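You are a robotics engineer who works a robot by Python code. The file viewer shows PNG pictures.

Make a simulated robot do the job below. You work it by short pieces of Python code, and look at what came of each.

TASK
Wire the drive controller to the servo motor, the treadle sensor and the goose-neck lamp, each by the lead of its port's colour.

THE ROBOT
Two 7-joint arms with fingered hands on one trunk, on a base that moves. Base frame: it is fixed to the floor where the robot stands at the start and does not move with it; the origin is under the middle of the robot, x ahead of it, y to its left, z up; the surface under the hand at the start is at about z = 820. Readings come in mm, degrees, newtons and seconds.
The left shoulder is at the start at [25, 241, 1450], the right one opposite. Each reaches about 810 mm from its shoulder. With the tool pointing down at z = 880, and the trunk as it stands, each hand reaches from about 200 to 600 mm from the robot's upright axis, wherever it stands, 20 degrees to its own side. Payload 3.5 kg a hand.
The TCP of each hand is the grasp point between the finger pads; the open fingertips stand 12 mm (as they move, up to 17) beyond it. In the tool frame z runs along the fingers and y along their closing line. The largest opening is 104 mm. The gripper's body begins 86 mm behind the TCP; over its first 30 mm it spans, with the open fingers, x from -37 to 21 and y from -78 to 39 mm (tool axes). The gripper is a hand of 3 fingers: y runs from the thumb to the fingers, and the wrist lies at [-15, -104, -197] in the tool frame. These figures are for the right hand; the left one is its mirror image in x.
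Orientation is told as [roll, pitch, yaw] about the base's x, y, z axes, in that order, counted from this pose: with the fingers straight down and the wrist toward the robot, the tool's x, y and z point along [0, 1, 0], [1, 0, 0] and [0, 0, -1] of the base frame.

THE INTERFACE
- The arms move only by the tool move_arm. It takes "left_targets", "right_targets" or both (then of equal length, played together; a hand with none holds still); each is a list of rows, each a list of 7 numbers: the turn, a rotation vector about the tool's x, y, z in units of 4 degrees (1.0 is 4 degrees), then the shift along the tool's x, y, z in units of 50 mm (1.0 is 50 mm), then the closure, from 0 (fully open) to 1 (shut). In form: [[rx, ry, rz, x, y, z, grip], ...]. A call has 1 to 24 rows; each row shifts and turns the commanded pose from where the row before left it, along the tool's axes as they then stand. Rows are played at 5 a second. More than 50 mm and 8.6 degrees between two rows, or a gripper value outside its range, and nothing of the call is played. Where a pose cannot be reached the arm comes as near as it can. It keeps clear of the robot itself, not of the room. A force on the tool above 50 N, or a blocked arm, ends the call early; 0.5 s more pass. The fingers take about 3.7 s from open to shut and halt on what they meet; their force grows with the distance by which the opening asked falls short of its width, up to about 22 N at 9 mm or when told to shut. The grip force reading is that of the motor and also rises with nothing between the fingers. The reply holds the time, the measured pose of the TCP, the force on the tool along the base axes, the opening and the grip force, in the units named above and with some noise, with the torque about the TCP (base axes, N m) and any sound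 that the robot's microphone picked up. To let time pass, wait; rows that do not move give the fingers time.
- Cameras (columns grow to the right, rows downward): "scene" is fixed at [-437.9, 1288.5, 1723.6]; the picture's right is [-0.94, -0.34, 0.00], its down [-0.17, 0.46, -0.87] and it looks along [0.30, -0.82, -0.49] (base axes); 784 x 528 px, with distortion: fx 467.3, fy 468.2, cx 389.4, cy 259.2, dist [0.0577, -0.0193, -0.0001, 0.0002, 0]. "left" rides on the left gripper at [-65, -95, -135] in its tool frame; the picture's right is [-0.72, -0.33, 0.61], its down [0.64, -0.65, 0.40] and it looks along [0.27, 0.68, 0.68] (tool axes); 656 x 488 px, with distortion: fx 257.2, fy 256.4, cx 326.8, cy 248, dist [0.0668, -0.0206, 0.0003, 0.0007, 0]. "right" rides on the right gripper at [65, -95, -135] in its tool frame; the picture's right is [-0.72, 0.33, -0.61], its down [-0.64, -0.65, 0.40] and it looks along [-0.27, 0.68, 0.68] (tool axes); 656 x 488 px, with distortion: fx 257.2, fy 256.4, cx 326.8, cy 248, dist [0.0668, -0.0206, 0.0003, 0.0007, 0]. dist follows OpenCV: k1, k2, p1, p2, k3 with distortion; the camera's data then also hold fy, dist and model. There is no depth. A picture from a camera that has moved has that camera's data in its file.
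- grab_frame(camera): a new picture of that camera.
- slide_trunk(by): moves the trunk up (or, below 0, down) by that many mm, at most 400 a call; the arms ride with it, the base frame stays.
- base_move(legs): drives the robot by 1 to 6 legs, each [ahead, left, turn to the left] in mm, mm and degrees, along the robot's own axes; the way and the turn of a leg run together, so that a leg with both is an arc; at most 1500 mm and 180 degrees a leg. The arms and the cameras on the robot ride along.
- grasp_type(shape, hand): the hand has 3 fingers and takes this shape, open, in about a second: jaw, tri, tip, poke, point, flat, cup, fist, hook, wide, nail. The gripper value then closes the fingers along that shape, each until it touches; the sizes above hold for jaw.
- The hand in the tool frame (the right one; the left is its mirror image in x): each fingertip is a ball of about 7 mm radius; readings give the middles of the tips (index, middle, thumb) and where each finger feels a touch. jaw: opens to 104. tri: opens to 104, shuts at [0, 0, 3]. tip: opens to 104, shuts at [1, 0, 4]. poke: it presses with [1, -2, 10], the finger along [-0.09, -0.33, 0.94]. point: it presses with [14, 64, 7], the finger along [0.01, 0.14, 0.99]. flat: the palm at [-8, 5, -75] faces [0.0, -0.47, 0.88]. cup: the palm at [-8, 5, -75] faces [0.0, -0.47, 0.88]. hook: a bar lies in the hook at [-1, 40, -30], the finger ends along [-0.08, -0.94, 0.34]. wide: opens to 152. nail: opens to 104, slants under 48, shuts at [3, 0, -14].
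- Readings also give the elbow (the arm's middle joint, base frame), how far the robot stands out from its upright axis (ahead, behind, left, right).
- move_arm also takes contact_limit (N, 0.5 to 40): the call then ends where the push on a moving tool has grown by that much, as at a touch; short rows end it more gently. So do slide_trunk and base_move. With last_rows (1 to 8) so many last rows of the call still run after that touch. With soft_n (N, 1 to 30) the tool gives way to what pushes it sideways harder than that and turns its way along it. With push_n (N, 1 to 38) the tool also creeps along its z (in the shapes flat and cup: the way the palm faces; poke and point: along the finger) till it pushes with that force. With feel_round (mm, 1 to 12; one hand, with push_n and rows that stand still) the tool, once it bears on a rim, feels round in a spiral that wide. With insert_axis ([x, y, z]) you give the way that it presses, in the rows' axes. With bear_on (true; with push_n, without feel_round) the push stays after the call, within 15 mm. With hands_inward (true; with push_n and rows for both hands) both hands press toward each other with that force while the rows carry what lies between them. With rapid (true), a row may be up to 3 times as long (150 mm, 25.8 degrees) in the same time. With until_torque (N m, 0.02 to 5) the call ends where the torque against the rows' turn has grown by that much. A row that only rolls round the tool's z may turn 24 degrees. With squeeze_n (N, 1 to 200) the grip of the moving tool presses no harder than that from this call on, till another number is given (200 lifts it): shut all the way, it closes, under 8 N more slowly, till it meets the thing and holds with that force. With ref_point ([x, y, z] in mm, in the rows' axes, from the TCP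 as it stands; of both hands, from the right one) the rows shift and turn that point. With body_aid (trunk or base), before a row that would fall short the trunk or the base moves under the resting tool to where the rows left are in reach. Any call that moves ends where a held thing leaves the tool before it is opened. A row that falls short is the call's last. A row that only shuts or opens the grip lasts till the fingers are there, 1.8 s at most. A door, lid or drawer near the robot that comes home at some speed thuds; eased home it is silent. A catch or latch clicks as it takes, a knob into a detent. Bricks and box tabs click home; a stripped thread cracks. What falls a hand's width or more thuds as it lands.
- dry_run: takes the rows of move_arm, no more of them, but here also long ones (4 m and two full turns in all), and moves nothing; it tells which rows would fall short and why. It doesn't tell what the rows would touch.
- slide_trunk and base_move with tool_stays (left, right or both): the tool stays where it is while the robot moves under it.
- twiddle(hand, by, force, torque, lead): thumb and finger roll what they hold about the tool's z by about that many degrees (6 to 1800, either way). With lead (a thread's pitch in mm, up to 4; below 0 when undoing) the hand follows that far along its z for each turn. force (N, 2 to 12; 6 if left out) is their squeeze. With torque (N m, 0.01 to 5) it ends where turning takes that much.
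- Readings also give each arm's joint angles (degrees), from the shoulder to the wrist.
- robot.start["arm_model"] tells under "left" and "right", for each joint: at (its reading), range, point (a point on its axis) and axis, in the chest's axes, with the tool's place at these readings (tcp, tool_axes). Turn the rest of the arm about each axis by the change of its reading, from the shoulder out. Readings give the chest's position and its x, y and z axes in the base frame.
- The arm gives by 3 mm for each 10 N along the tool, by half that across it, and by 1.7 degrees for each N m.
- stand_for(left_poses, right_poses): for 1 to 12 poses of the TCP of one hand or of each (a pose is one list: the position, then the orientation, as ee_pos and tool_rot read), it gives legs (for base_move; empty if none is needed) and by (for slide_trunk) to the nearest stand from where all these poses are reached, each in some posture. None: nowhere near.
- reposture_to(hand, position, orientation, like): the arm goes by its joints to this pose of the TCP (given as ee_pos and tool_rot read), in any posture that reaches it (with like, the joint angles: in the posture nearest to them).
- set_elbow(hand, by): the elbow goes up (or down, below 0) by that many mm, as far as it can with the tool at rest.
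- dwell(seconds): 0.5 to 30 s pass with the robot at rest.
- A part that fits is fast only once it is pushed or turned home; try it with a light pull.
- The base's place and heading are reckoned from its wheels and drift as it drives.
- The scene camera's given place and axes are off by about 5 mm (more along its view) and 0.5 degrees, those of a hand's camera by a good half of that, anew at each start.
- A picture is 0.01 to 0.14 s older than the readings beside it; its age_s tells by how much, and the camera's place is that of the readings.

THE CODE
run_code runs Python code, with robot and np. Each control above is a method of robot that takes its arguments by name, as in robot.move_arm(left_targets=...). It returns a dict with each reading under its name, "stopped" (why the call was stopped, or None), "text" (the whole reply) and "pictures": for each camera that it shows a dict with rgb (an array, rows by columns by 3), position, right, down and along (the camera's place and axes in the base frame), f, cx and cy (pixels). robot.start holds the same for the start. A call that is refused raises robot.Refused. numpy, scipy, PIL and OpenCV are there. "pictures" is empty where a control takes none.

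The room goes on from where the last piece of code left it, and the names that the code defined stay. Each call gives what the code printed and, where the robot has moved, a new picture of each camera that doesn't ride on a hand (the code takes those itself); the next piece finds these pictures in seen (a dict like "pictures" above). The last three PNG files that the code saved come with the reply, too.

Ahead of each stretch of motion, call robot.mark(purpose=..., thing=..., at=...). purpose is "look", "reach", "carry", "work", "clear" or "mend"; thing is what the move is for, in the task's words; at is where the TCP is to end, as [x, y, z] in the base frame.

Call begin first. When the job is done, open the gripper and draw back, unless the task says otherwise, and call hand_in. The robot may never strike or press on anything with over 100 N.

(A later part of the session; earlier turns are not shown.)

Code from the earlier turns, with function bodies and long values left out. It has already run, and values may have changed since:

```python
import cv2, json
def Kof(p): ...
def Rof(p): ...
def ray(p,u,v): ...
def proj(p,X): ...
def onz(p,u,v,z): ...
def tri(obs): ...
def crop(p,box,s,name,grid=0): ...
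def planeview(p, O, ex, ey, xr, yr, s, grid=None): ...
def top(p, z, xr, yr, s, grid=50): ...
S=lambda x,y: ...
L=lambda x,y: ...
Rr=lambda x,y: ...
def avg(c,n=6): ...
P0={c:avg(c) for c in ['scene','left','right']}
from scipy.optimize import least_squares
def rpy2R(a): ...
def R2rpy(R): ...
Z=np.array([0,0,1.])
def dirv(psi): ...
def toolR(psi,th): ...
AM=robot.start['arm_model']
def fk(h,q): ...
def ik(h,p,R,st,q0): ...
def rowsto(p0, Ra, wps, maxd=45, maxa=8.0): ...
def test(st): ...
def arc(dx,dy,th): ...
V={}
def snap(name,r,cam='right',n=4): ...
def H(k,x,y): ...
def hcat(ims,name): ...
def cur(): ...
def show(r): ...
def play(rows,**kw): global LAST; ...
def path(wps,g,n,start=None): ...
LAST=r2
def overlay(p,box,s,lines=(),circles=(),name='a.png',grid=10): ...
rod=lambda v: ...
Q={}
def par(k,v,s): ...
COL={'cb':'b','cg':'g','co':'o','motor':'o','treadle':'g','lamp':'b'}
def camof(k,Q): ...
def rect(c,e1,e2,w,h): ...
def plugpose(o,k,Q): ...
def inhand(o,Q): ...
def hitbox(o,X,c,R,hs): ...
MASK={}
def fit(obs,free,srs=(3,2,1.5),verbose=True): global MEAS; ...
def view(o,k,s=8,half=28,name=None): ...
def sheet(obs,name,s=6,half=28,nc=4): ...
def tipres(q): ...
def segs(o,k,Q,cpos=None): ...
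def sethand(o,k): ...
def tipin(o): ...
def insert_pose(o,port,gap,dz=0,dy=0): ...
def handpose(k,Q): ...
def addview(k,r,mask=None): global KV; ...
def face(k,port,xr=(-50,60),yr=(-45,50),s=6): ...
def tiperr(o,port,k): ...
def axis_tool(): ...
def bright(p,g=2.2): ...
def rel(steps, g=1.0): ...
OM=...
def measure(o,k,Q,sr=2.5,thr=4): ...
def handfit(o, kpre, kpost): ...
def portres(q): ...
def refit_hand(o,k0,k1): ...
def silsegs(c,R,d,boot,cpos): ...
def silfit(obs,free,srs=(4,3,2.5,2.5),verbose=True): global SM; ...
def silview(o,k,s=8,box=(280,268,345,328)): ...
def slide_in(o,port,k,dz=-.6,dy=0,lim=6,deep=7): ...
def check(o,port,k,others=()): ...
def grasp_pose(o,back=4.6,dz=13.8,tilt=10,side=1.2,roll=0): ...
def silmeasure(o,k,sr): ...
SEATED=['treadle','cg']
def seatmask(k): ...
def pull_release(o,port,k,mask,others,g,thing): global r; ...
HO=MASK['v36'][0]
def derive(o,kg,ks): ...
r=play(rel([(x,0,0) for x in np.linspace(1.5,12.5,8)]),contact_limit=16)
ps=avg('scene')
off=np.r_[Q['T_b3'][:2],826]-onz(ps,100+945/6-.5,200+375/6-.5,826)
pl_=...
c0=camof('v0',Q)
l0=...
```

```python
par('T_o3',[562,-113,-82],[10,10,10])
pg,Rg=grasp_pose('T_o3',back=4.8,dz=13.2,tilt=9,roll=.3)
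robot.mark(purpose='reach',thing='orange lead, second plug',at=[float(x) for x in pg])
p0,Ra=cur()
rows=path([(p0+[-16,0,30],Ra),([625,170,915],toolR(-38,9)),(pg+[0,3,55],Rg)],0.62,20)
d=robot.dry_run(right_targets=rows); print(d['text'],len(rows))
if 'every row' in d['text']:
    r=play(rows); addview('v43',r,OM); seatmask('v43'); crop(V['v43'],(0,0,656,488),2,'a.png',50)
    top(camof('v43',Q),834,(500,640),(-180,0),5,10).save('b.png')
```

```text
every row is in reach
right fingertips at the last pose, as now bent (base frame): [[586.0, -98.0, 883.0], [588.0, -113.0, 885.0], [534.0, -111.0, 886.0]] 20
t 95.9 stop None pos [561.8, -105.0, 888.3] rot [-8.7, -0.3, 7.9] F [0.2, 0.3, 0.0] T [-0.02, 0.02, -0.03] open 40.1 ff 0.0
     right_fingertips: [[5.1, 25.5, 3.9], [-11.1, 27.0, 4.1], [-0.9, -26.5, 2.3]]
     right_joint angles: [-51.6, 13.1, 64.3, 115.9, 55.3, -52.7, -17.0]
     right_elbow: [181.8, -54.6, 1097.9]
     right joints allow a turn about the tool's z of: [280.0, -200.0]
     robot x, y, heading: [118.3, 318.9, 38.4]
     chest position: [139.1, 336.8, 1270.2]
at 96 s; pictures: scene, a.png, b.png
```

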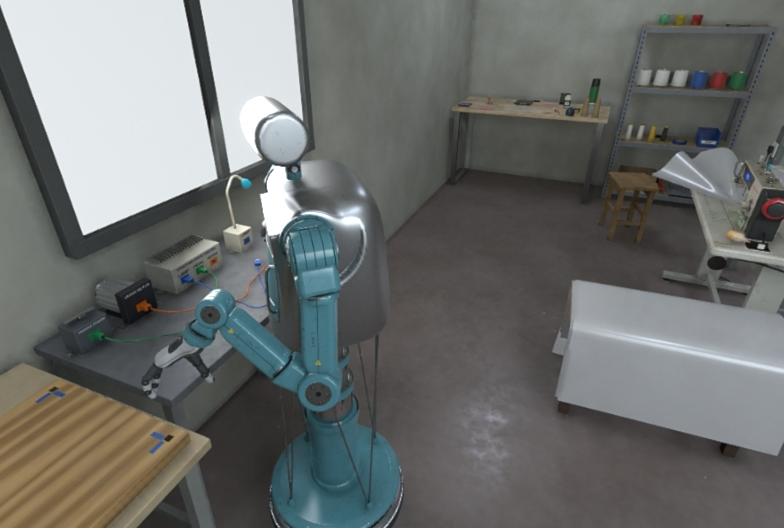

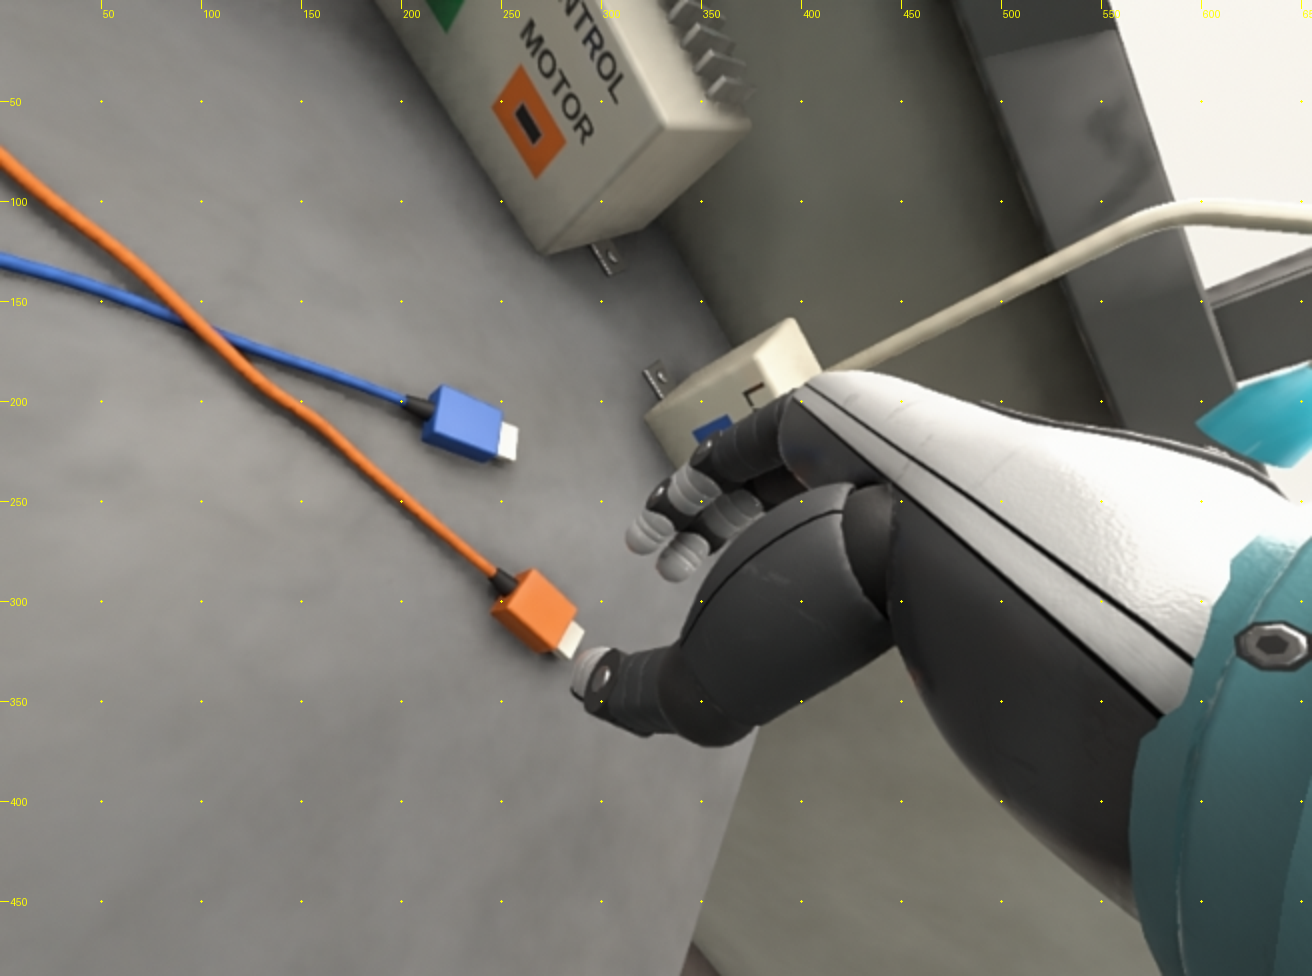

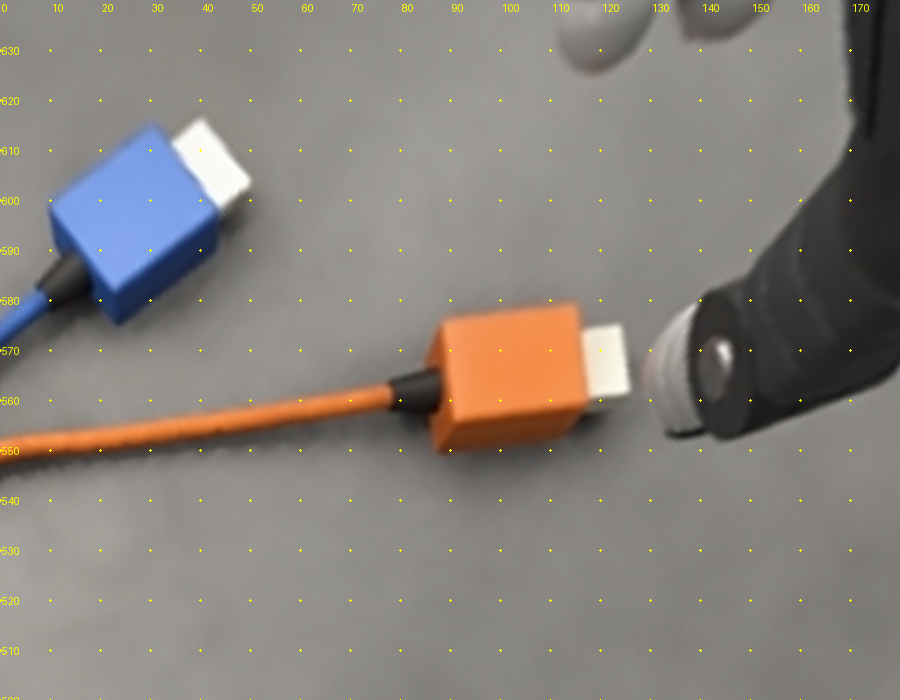

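```python
par('T_o3',[568,-102.5,-83.5],[3,3,3]); par('T_b4',Q['T_b3'],[3,3,3])
fit([(o,'v43') for o in ['T_o3','T_b4','P_co','P_cg','P_lamp']],['V_v43','T_o3','T_b4'],srs=(3,2,1.5),verbose=2)
pg,Rg=grasp_pose('T_o3',back=4.8,dz=13.4,tilt=9,roll=.3); print(pg)
r=play(path([(pg+[0,0,14],Rg),(pg,Rg)],0.70,6,start=handpose('v43',Q))); addview('v44',r,MASK['v26'][0]); seatmask('v44')
fit([(o,k) for o in ['T_o3','T_b4','P_co','P_lamp'] for k in ['v43','v44']],['V_v43','V_v44','T_o3','T_b4'],srs=(3,2,1.5),verbose=2)
pg,Rg=grasp_pose('T_o3',back=4.8,dz=13.4,tilt=9,roll=.3); e=handpose('v44',Q)[0]-pg; print(e); sethand('o3','v44')
if np.linalg.norm(e)<3:
    r=play(rowsto(*handpose('v44',Q),[(pg,Rg,0.76)])+[[0,0,0,0,0,0,1.0]]*2); addview('v45',r,HO); seatmask('v45')
    fit([(o,'v45') for o in ['T_b4','P_co','P_lamp']],['V_v45'],verbose=2)
    derive('o3','v45',['v45'])
    hcat([view('T_o3','v44',8,45),silview('H_o3','v45')],'a.png')
```

```text
cost 41.6 n 240
  V_v43 [-0.49 -0.88 -0.29  0.08 -0.02  0.02] +- [0.2  0.17 0.2  0.05 0.05 0.05]
  T_o3 [ 567.15 -103.89  -82.69] +- [0.2  0.2  0.29]
  T_b4 [599.76 -27.38 -52.62] +- [0.16 0.14 0.32]
  {'T_o3@v43': (57, 0.18), 'T_b4@v43': (59, 0.1), 'P_co@v43': (77, 0.08), 'P_cg@v43': (14, 0.1), 'P_lamp@v43': (9, 0.12)}
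[565.35 -99.28 833.4 ]
t 97.4 stop None pos [566.3, -98.9, 832.9] rot [-9.2, -0.4, 7.6] F [0.5, 0.1, 2.3] T [0.05, -0.05, 0.02] open 31.4 ff 0.1
     right_fingertips: [[6.2, 22.8, 3.8], [-10.5, 22.1, 4.3], [0.3, -24.3, 3.0]]
     right_touch: [[10.0, 23.9, 11.8], -, -]
     right_joint angles: [-46.2, 12.1, 57.5, 109.0, 49.4, -46.6, -19.2]
     right_elbow: [188.9, -41.0, 1071.8]
     right joints allow a turn about the tool's z of: [40.0, -210.0]
     robot x, y, heading: [118.3, 318.9, 38.4]
     chest position: [139.0, 336.8, 1270.3]
cost 77.5 n 422
  V_v43 [-0.28 -0.72 -0.63  0.1  -0.06 -0.02] +- [0.19 0.14 0.18 0.05 0.05 0.04]
  V_v44 [-0.13  0.18  0.08  0.11  0.01  0.01] +- [0.2  0.13 0.15 0.05 0.05 0.04]
  T_o3 [ 567.19 -103.48  -82.45] +- [0.17 0.16 0.24]
  T_b4 [599.78 -27.28 -52.53] +- [0.14 0.11 0.2 ]
  {'T_o3@v43': (57, 0.2), 'T_o3@v44': (44, 0.23), 'T_b4@v43': (59, 0.13), 'T_b4@v44': (71, 0.09), 'P_co@v43': (77, 0.11), 'P_co@v44': (75, 0.08), 'P_lamp@v43': (9, 0.22)}
[ 1.05 -0.07 -0.14]
[-3.57  0.13  6.82 -0.44 -0.96  0.  ]
t 98.5 stop None pos [565.9, -97.0, 832.7] rot [-9.2, -0.4, 7.5] F [0.6, -0.2, -0.4] T [0.0, -0.03, 0.0] open 21.4 ff 21.8
     right_mean force: [0.38, -0.08, 0.58]
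     right_fingertips: [[6.3, 15.9, 3.4], [-11.2, 16.7, 2.9], [0.0, -13.8, 2.2]]
     right_touch: [[4.9, 12.1, 3.1], [-10.6, 12.1, 3.1], [0.4, -9.1, 1.7]]
     right_joint angles: [-46.3, 11.9, 57.5, 109.0, 49.4, -46.6, -19.2]
     right_elbow: [188.9, -41.0, 1071.8]
     right joints allow a turn about the tool's z of: [40.0, -210.0]
     robot x, y, heading: [118.3, 318.9, 38.4]
     chest position: [139.2, 336.8, 1270.2]
cost 22.2 n 162
  V_v45 [-0.13 -0.83 -0.66  0.06 -0.01 -0.02] +- [0.18 0.06 0.18 0.05 0.05 0.03]
  {'T_b4@v45': (71, 0.13), 'P_co@v45': (73, 0.08)}
[-3.85  1.21  6.21 -0.39 -0.89  0.06]
cost 6.0 36 [('H_o3', array([-4.18,  1.71,  6.3 , -0.51, -0.69,  0.93]), array([0.15, 0.24, 0.29, 0.48, 0.48, 0.71]))]
at 99 s; pictures: scene, a.png
```

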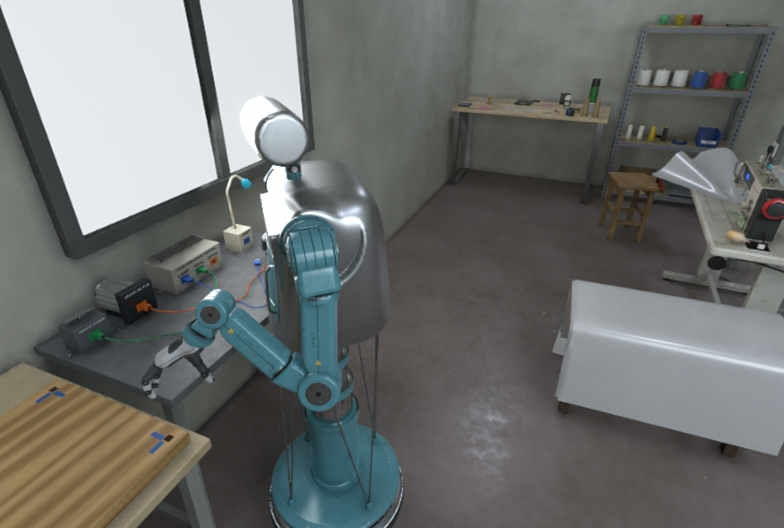

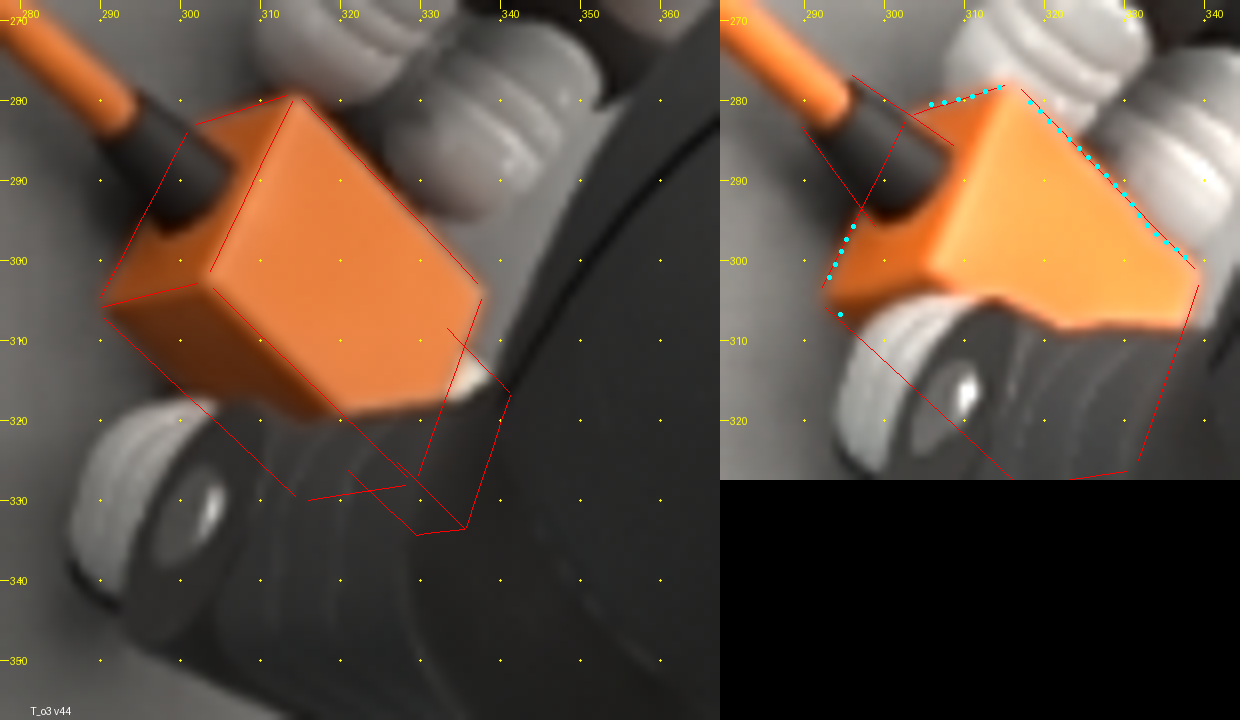

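```python
robot.mark(purpose='carry',thing='orange lead, second plug, to the drive controller',at=[float(x) for x in insert_pose('H_o3','P_co',3)[0]])
pi_,Ri=insert_pose('H_o3','P_co',46,6); print(pi_,R2rpy(Ri))
p0,Ra=cur()
rows=path([(p0+[2,5,26],Ra),([612,-10,890],toolR(-42,9)),(pi_,Ri)],1.0,16)
d=robot.dry_run(right_targets=rows); print(d['text'],len(rows))
if 'every row' in d['text']:
    r=play(rows); addview('v46',r,HO); seatmask('v46'); crop(V['v46'],(0,0,656,488),2,'a.png',50)
    silfit([('H_o3','v46')],['H_o3']); check('H_o3','P_co','v46',['P_motor']); print(Q['V_v46'])
    crop(avg('scene'),(100,200,300,360),6,'c.png')
```

```text
[645.29  72.09 871.64] [-9.31 -0.5  86.1 ]
every row is in reach
right fingertips at the last pose, as now bent (base frame): [[641.0, 86.0, 867.0], [657.0, 86.0, 870.0], [644.0, 56.0, 869.0]] 17
t 102.3 stop None pos [646.3, 70.6, 872.0] rot [-9.1, -0.2, 85.8] F [0.6, -0.3, -0.5] T [-0.01, -0.01, 0.01] open 21.7 ff 22.1
     right_fingertips: [[5.0, 17.0, 2.8], [-11.2, 16.7, 2.9], [0.0, -13.8, 2.2]]
     right_touch: [[5.6, 12.1, 3.3], [-11.3, 12.2, 3.1], [-0.3, -9.0, 2.0]]
     right_joint angles: [-37.2, 44.5, 41.6, 98.1, 91.2, -67.1, -81.0]
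     right_elbow: [347.2, -90.5, 1102.3]
     right joints allow a turn about the tool's z of: [110.0, -150.0]
     robot x, y, heading: [118.3, 318.9, 38.4]
     chest position: [139.2, 336.7, 1270.9]
cost 8.3 43 [('H_o3', array([-4.4 ,  1.5 ,  6.28, -0.39, -0.66,  1.29]), array([0.14, 0.24, 0.29, 0.48, 0.48, 0.47]))]
rigid (array([-45.43,  -2.61,   5.63]), array([-0.19,  0.31,  0.1 ]))
seen [-4.38  1.56  6.36 -0.36  0.05  1.78] (array([-45.44,  -2.35,   5.25]), array([-0.16,  1.02,  0.59]))
[-0.78 -0.28 -0.4   0.04  0.01  0.04]
at 102 s; pictures: scene, a.png, b.png, c.png
```

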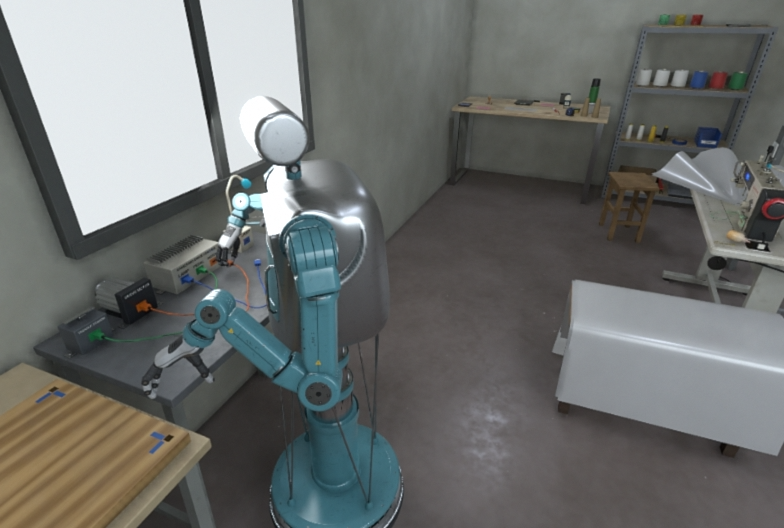

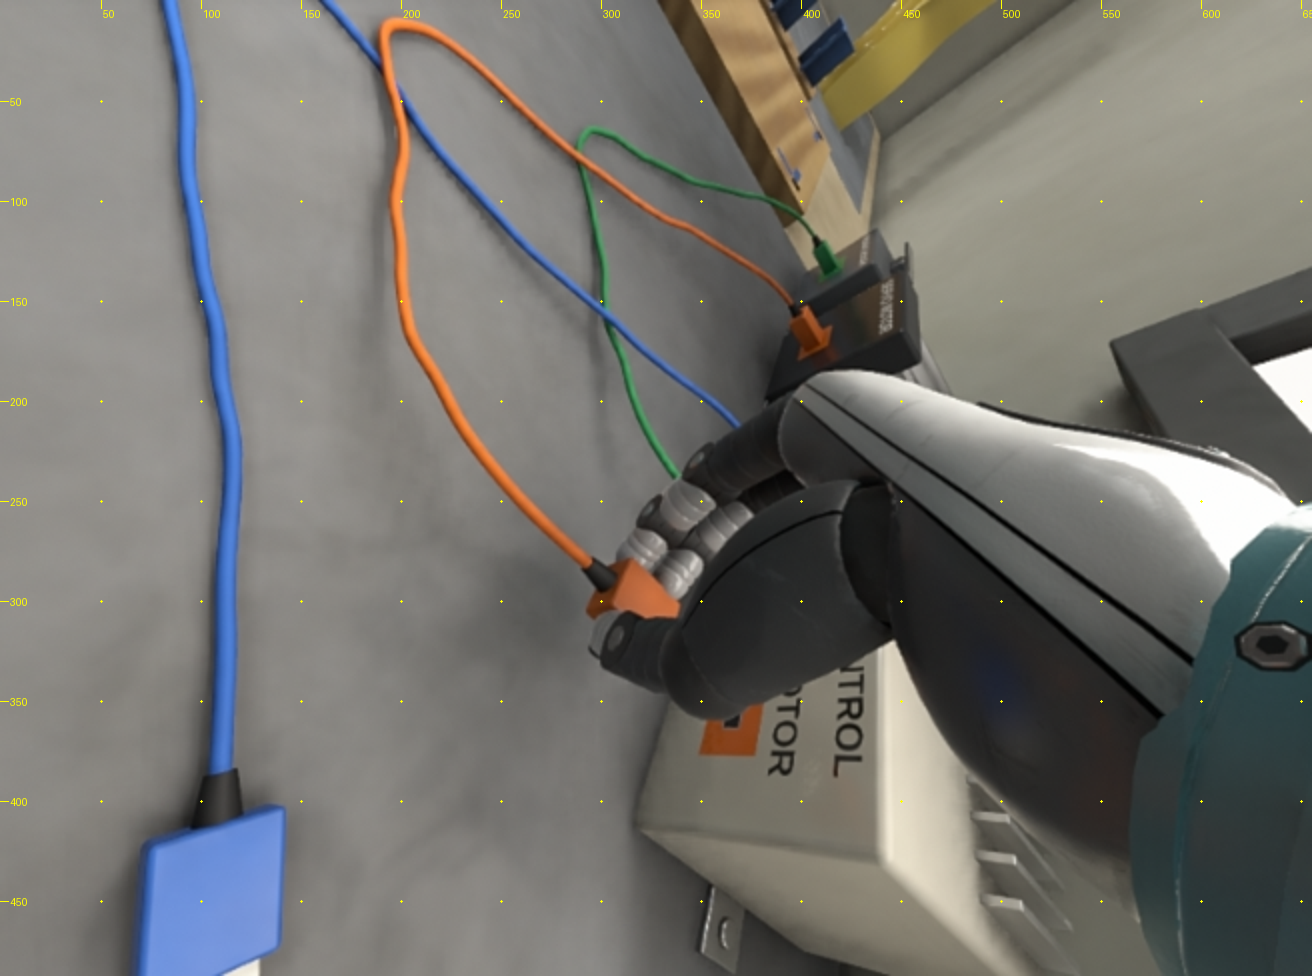

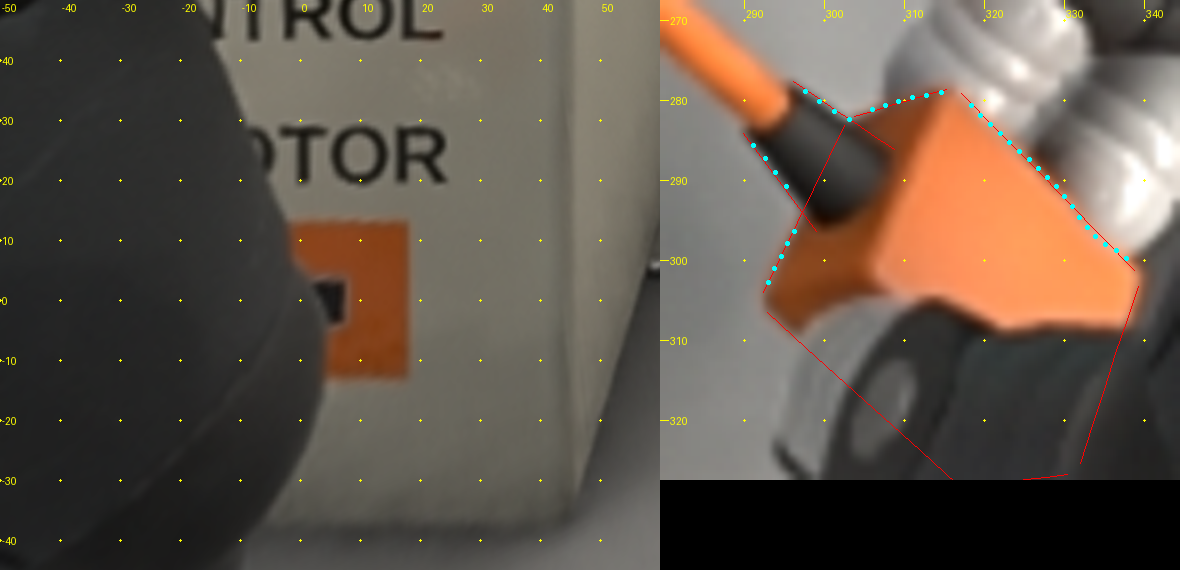

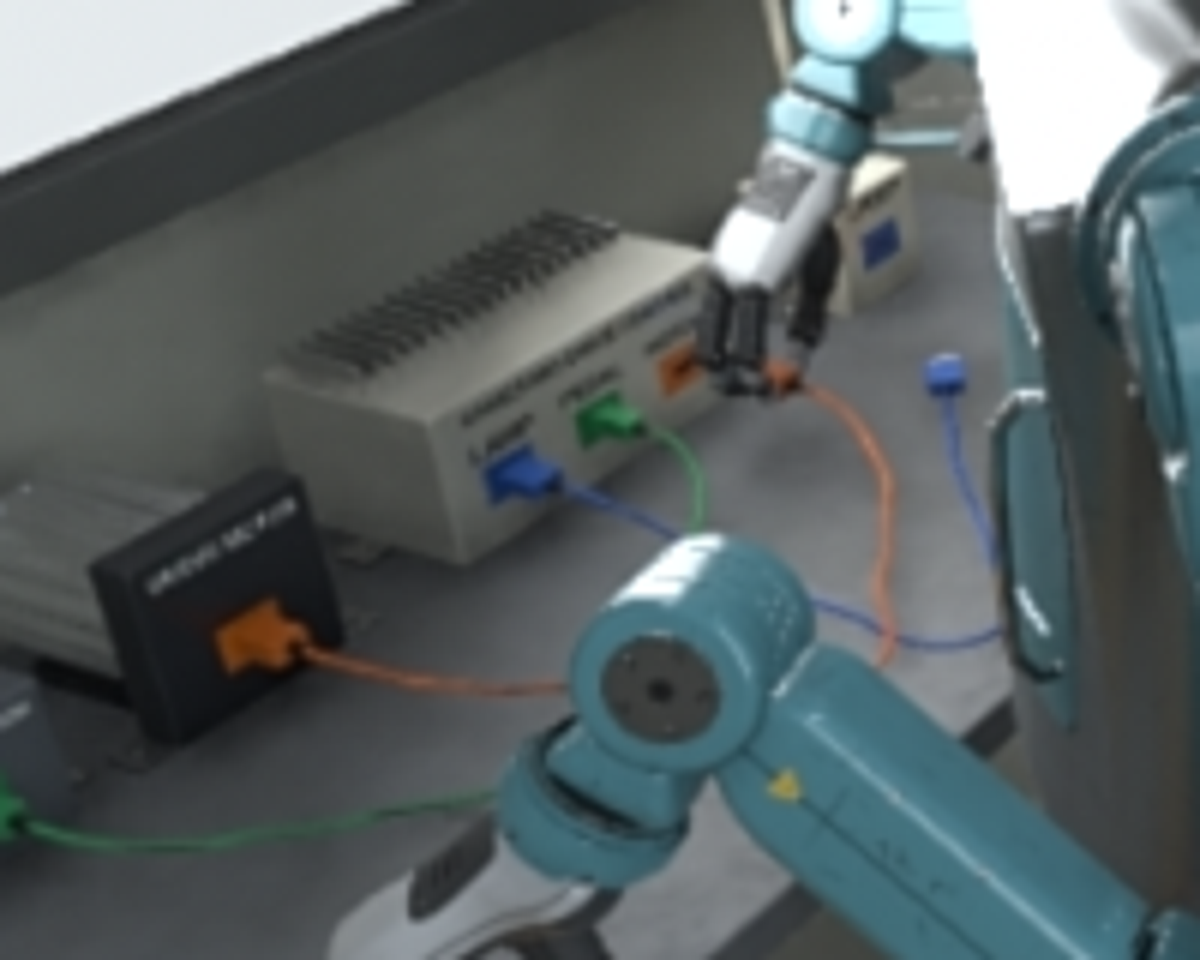

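```python
pi_,Ri=insert_pose('H_o3','P_co',3.8,-.2,0)
r=play(path([(pi_,Ri)],1.0,7,start=handpose('v46',Q))); addview('v47',r,HO); seatmask('v47')
silfit([('H_o3','v47')],['H_o3']); check('H_o3','P_co','v47',['P_motor']); print(Q['V_v47'])
e=tiperr('H_o3','P_co','v47')[0]
if abs(e[1:]).max()<2.2 and e[0]<-2:
    robot.mark(purpose='work',thing='orange plug into the drive controller',at=[float(x) for x in insert_pose('H_o3','P_co',-10)[0]])
    r=slide_in('H_o3','P_co','v47',-.2,0); addview('v48',r,HO); seatmask('v48'); check('H_o3','P_co','v48',['P_motor'])
```

```text
t 104.0 stop None pos [686.6, 70.5, 866.6] rot [-9.5, -0.5, 85.8] F [-0.3, -0.5, 0.2] T [0.01, 0.0, 0.0] open 21.7 ff 22.4
     right_fingertips: [[5.0, 17.0, 2.8], [-11.2, 16.7, 2.9], [0.0, -13.8, 2.2]]
     right_touch: [[4.7, 12.2, 3.2], [-10.1, 12.1, 3.2], [-0.3, -9.4, 1.8]]
     right_joint angles: [-28.8, 49.4, 36.0, 88.1, 92.8, -67.3, -83.9]
     right_elbow: [388.7, -76.8, 1104.2]
     right joints allow a turn about the tool's z of: [330.0, -130.0]
     robot x, y, heading: [118.3, 318.9, 38.4]
     chest position: [139.1, 336.6, 1270.9]
cost 7.5 43 [('H_o3', array([-4.26,  1.48,  6.3 , -0.51, -0.62,  1.18]), array([0.14, 0.24, 0.29, 0.48, 0.48, 0.47]))]
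rigid (array([-4.38, -0.16,  0.76]), array([ 0.04, -0.11, -0.05]))
seen [-4.24  1.54  6.38 -0.6   0.2   1.77] (array([-4.38,  0.15,  0.34]), array([-0.04,  0.71,  0.54]))
[-0.15 -0.41  0.08  0.03 -0.    0.02]
t 105.9 stop None pos [694.6, 70.3, 864.7] rot [-9.3, -0.5, 86.0] F [-4.5, 1.4, 0.6] T [0.01, -0.01, -0.01] open 21.7 ff 21.6
     right_fingertips: [[6.4, 15.7, 2.7], [-11.2, 16.7, 2.9], [1.1, -14.5, 2.5]]
     right_touch: [[6.0, 12.3, 2.6], [-11.7, 11.7, 3.1], [0.8, -8.9, 2.0]]
     right_joint angles: [-26.5, 50.5, 34.3, 85.4, 93.2, -67.6, -84.8]
     right_elbow: [397.4, -72.3, 1103.4]
     right joints allow a turn about the tool's z of: [320.0, -130.0]
     robot x, y, heading: [118.3, 319.0, 38.4]
     chest position: [138.0, 338.4, 1270.5]
rigid (array([ 3.97,  0.05, -0.22]), array([0.02, 0.01, 0.08]))
seen [-3.58  1.55  6.35 -0.55 -0.54  0.65] (array([ 3.31, -0.09, -0.42]), array([-0.03,  0.1 , -0.45]))
at 106 s; pictures: scene, b.png
```

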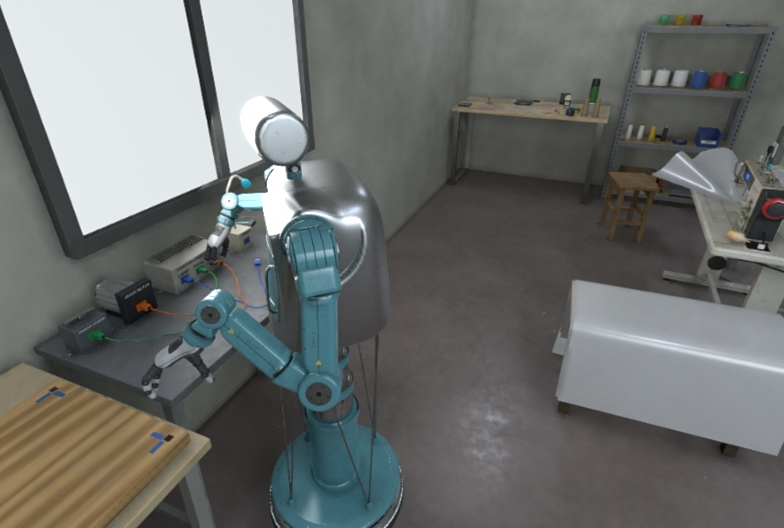

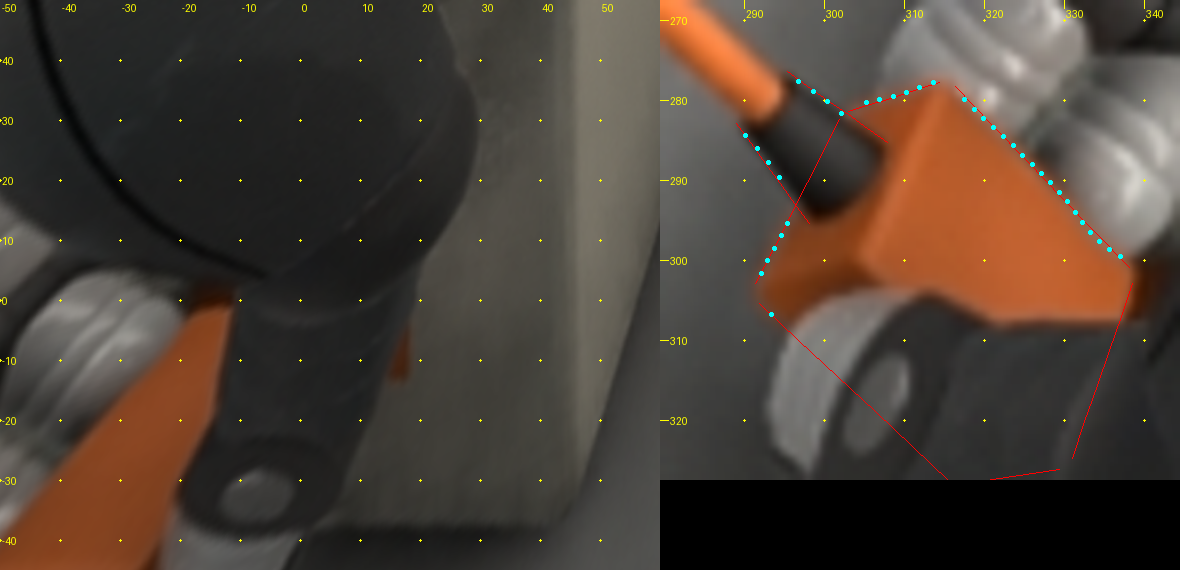

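```python
r=play(rel([(x,0,0) for x in np.linspace(1.5,12.5,8)]),contact_limit=16); addview('v49',r,HO); seatmask('v49'); check('H_o3','P_co','v49',['P_motor'])
if 'snap' in r['text']:
    print(pull_release('H_o3','P_co','v50',HO,['P_motor'],0.62,'orange plug in the drive controller'))
hcat([crop(P0['scene'],(215,165,265,215),10,None,10),crop(V['v0'],(330,160,400,230),7,None,10),crop(V['v43'],(556,90,656,250),3,None,20)],'a.png')
```

```text
t 107.8 stop None pos [702.8, 70.4, 864.7] rot [-8.9, -0.5, 86.3] F [-15.7, 2.6, 3.9] T [0.02, 0.01, 0.15] open 21.5 ff 21.7
     right_fingertips: [[6.4, 15.7, 2.7], [-11.5, 15.3, 3.6], [3.5, -14.3, 1.7]]
     right_touch: [[6.4, 12.2, 2.7], [-11.6, 12.2, 3.6], [2.6, -9.1, 1.7]]
     right_joint angles: [-23.7, 51.8, 32.3, 82.2, 93.8, -68.5, -85.8]
     right_elbow: [410.5, -67.6, 1107.0]
     right joints allow a turn about the tool's z of: [310.0, -120.0]
     robot x, y, heading: [118.3, 318.9, 38.4]
     chest position: [136.5, 338.7, 1269.4]
     heard: snap
rigid (array([11.6 ,  1.41, -0.57]), array([0.02, 0.47, 0.5 ]))
seen [-2.02  1.82  6.28 -0.42 -1.08 -1.01] (array([ 9.38,  0.87, -0.72]), array([ 0.09,  0.03, -1.69]))
t 109.2 stop None pos [699.7, 69.9, 864.8] rot [-9.6, -0.4, 85.7] F [3.1, -0.4, -0.3] T [0.0, -0.03, -0.03] open 21.0 ff 22.1
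     right_mean force: [3.59, -0.41, 0.05]
     right_fingertips: [[5.8, 15.5, 3.3], [-10.8, 16.2, 2.6], [-0.8, -14.7, 1.8]]
     right_touch: [[4.7, 10.4, 3.4], [-11.0, 12.8, 3.8], [0.0, -9.1, 2.1]]
     right_joint angles: [-25.8, 50.7, 34.1, 84.7, 93.1, -67.6, -85.0]
     right_elbow: [397.8, -72.6, 1103.1]
     right joints allow a turn about the tool's z of: [320.0, -130.0]
     robot x, y, heading: [118.4, 318.9, 38.4]
     chest position: [139.6, 338.2, 1270.7]
rigid (array([ 8.27,  0.84, -0.41]), array([-0.03, -0.24, -0.17]))
seen [-4.81  1.4   6.35 -0.51 -0.2   3.15] (array([ 8.8 ,  1.57, -0.55]), array([-0.02,  0.17,  1.8 ]))
t 110.5 stop None pos [699.8, 70.0, 864.4] rot [-9.5, -0.6, 85.9] F [-0.4, -0.8, 0.7] T [0.01, 0.02, -0.01] open 37.7 ff 0.0
     right_fingertips: [[5.2, 26.5, 4.0], [-10.7, 26.4, 2.4], [-0.8, -27.9, 2.1]]
     right_joint angles: [-25.5, 50.9, 33.8, 84.3, 93.2, -67.8, -85.2]
     right_elbow: [402.8, -75.7, 1103.0]
     right joints allow a turn about the tool's z of: [320.0, -130.0]
     robot x, y, heading: [118.3, 318.9, 38.4]
     chest position: [139.2, 338.3, 1270.7]
True
at 111 s; pictures: scene, b.png, a.png
```

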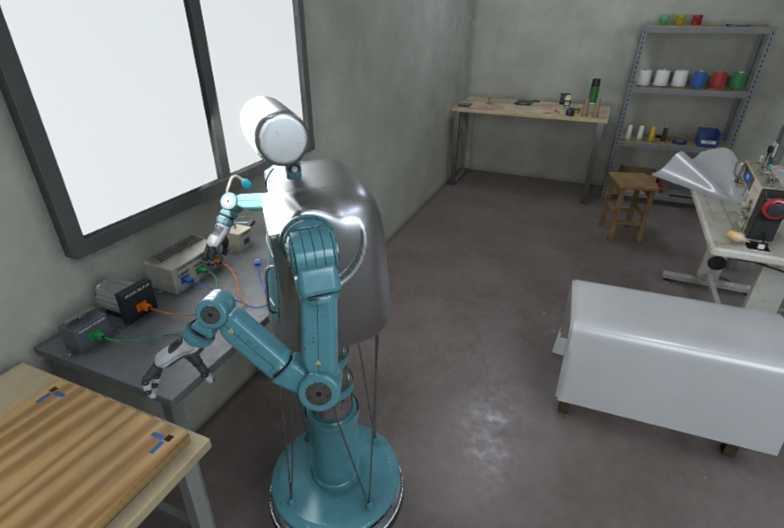

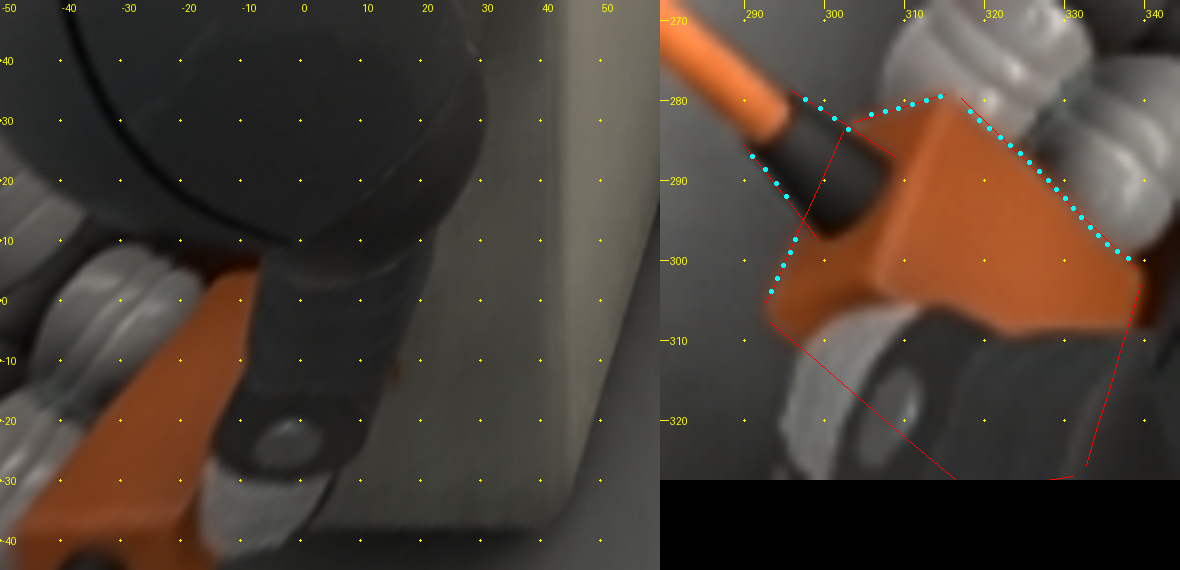

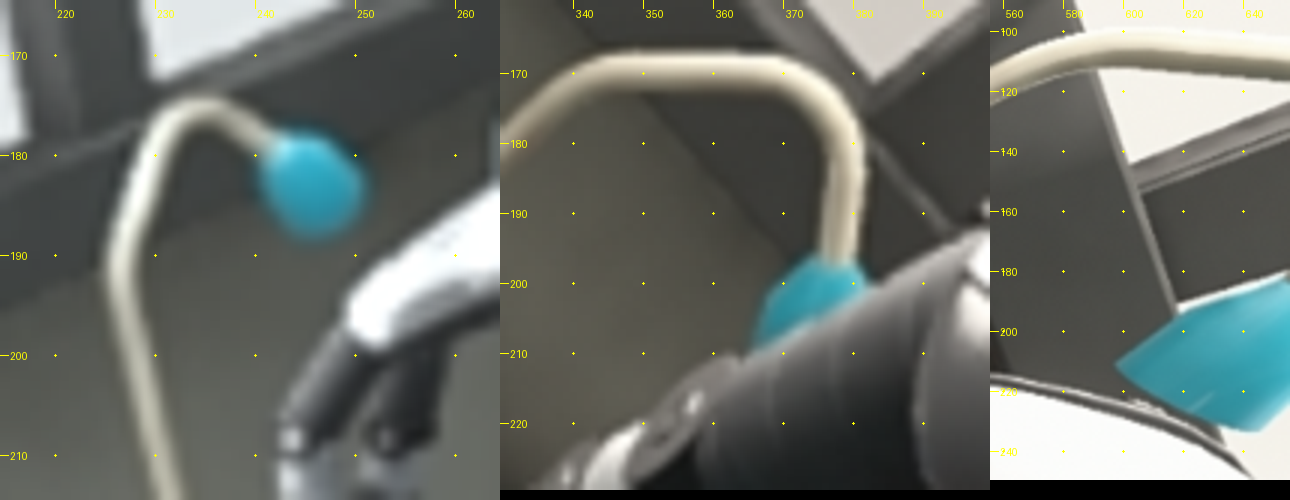

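```python
sc=P0['scene']; duv=proj(sc,Q['P_lamp'])-np.array([246.25,240.0]); print(duv)
Sx=lambda u,v:(sc,u+duv[0],v+duv[1]); c0=camof('v0',Q); c43=camof('v43',Q)
J,e=tri([Sx(242,179.3),(c0,378,197.5)]); print('joint',J,e)
Mo,e=tri([Sx(246.3,183.6),(c43,620,222)]); print('mouth',Mo,e)
print('bend',tri([Sx(226.5,191),(c0,340,172.5),(c43,590,106.5)]))
print('top',tri([Sx(234.5,175.2),(c0,375,172.5)]))
print('radius',5.2/467*np.linalg.norm(Mo-sc['position']))
for u,v in [(597,211),(645,233),(617,193)]:
    o,d=ray(c43,u,v); print(o+d*((Mo-o)@d), np.linalg.norm(np.cross(Mo-o,d)))
Rc=np.array(LAST['chest axes']).T; cc=np.array(LAST['chest position']); qn=np.array(LAST['right_joint angles'])
a,B,pt=fk('right',qn); print(Rc@a+cc,LAST['right_ee_pos'],Rc@pt[5]+cc)
def ik2(p,R,q0):
    pl=Rc.T@(p-cc); Rl=Rc.T@R; rg=np.array(AM['right']['range'])
    f=lambda q:(lambda a,B,_:np.r_[a-pl,cv2.Rodrigues(B@Rl.T)[0][:,0]*200,(q-q0)*0.01])(*fk('right',q))
    s=least_squares(f,q0,bounds=(rg[:,0],rg[:,1])); return s.x,fk('right',s.x)[2]@Rc.T+cc
for tilt in (8,10,12,14):
    a=Q['yaw'][0]; p=Q['P_lamp']-17*dirv(a)+6*Z; q,pt=ik2(p,toolR(a,tilt-.8),qn); print(tilt,q.round(0),pt[3],pt[5],np.linalg.norm(pt[5]-Mo),np.linalg.norm(pt[5]-J),np.linalg.norm(pt[6]-Mo))
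```

```text
[-2.03 -0.03]
joint [ 753.48 -209.78 1084.77] [1.1, 1.1]
mouth [ 755.75 -234.55 1056.39] [0.8, 0.8]
bend (array([ 763.76, -123.78, 1060.84]), [3.1, 3.3, 1.9])
top (array([ 750.29, -165.48, 1116.49]), [1.2, 1.2])
radius 22.791681069306843
[ 764.76 -221.6  1045.9 ] 18.939061464838392
[ 746.49 -244.82 1066.13] 16.923055458404008
[ 768.   -211.12 1061.73] 26.97111672001792
[699.63  69.47 864.24] [699.8, 70.0, 864.4] [ 674.71  -34.83 1060.57]
8 [ -14.   63.   35.   30.  100.  -89. -125.] [ 462.09  -65.42 1146.12] [ 678.18 -223.04 1063.89] 78.78217194931962 79.2559464854002 90.66785100687194
10 [ -19.   61.   39.   35.  101.  -87. -124.] [ 449.19  -71.91 1142.41] [ 671.3  -222.68 1063.43] 85.5728336147079 85.87711435966268 95.11118303633819
12 [ -22.   60.   43.   39.  102.  -86. -124.] [ 438.    -76.58 1138.79] [ 664.44 -222.33 1062.73] 92.34540485260098 92.5783623137744 99.7076857422613
14 [ -25.   58.   45.   42.  102.  -84. -124.] [ 427.89  -80.04 1135.19] [ 657.61 -221.97 1061.8 ] 99.09507989645942 99.33557439158675 104.43085735937913
at 111 s; pictures: none, as the robot has not moved
```

```python
GP=dict(back=4.8,dz=12.9,tilt=11,roll=1.0)
pg,Rg=grasp_pose('T_b4',**GP)
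robot.mark(purpose='reach',thing='blue lead, second plug',at=[float(x) for x in pg])
p0,Ra=cur()
rows=path([(p0+[-14,0,30],Ra),([635,18,903],toolR(-32,10)),(pg+[-3,3,50],Rg)],0.62,12)
d=robot.dry_run(right_targets=rows); print(d['text'],len(rows))
if 'every row' in d['text']:
    r=play(rows); addview('v51',r,OM); seatmask('v51'); crop(V['v51'],(0,0,656,488),2,'a.png',50)
    par('T_b5',Q['T_b4'],[3,3,3]); MASK['v51'].append(MASK['v25'][1])
    fit([(o,'v51') for o in ['T_b5','P_co','P_cg','P_cb','P_lamp']],['V_v51','T_b5'],srs=(3,2,1.5),verbose=2)
    for s in SEATED: par('F_'+COL[s]+s,np.r_[Q['P_'+s]-14*dirv(Q['yaw'][0]),0,0,Q['yaw'][0]],[3,.2,.2,1,1,1])
    sheet([('T_b5','v51'),('F_oco','v51'),('F_gcg','v51'),('F_bcb','v51')],'b.png',s=8,half=32,nc=2)
```

```text
every row is in reach
right fingertips at the last pose, as now bent (base frame): [[611.0, -2.0, 878.0], [620.0, -15.0, 882.0], [572.0, -39.0, 881.0]] 12
t 113.3 stop None pos [591.9, -21.4, 882.7] rot [-10.9, -1.1, 37.6] F [-0.3, -0.3, -0.1] T [0.01, -0.03, 0.02] open 37.8 ff 0.0
     right_fingertips: [[5.2, 26.5, 4.0], [-10.7, 26.4, 2.4], [-0.2, -27.2, 3.1]]
     right_joint angles: [-48.8, 19.7, 57.2, 116.3, 67.0, -53.9, -42.1]
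     right_elbow: [212.8, -67.6, 1092.2]
     right joints allow a turn about the tool's z of: [50.0, -200.0]
     robot x, y, heading: [118.3, 318.9, 38.4]
     chest position: [139.1, 338.2, 1270.8]
cost 13.8 n 210
  V_v51 [ 0.06  0.02  0.19 -0.    0.    0.03] +- [0.11 0.15 0.13 0.03 0.06 0.04]
  T_b5 [599.9  -27.33 -52.56] +- [0.11 0.14 0.44]
  {'T_b5@v51': (42, 0.15), 'P_co@v51': (25, 0.07), 'P_cg@v51': (30, 0.06), 'P_cb@v51': (29, 0.04), 'P_lamp@v51': (63, 0.07)}
at 113 s; pictures: scene, a.png, b.png
```

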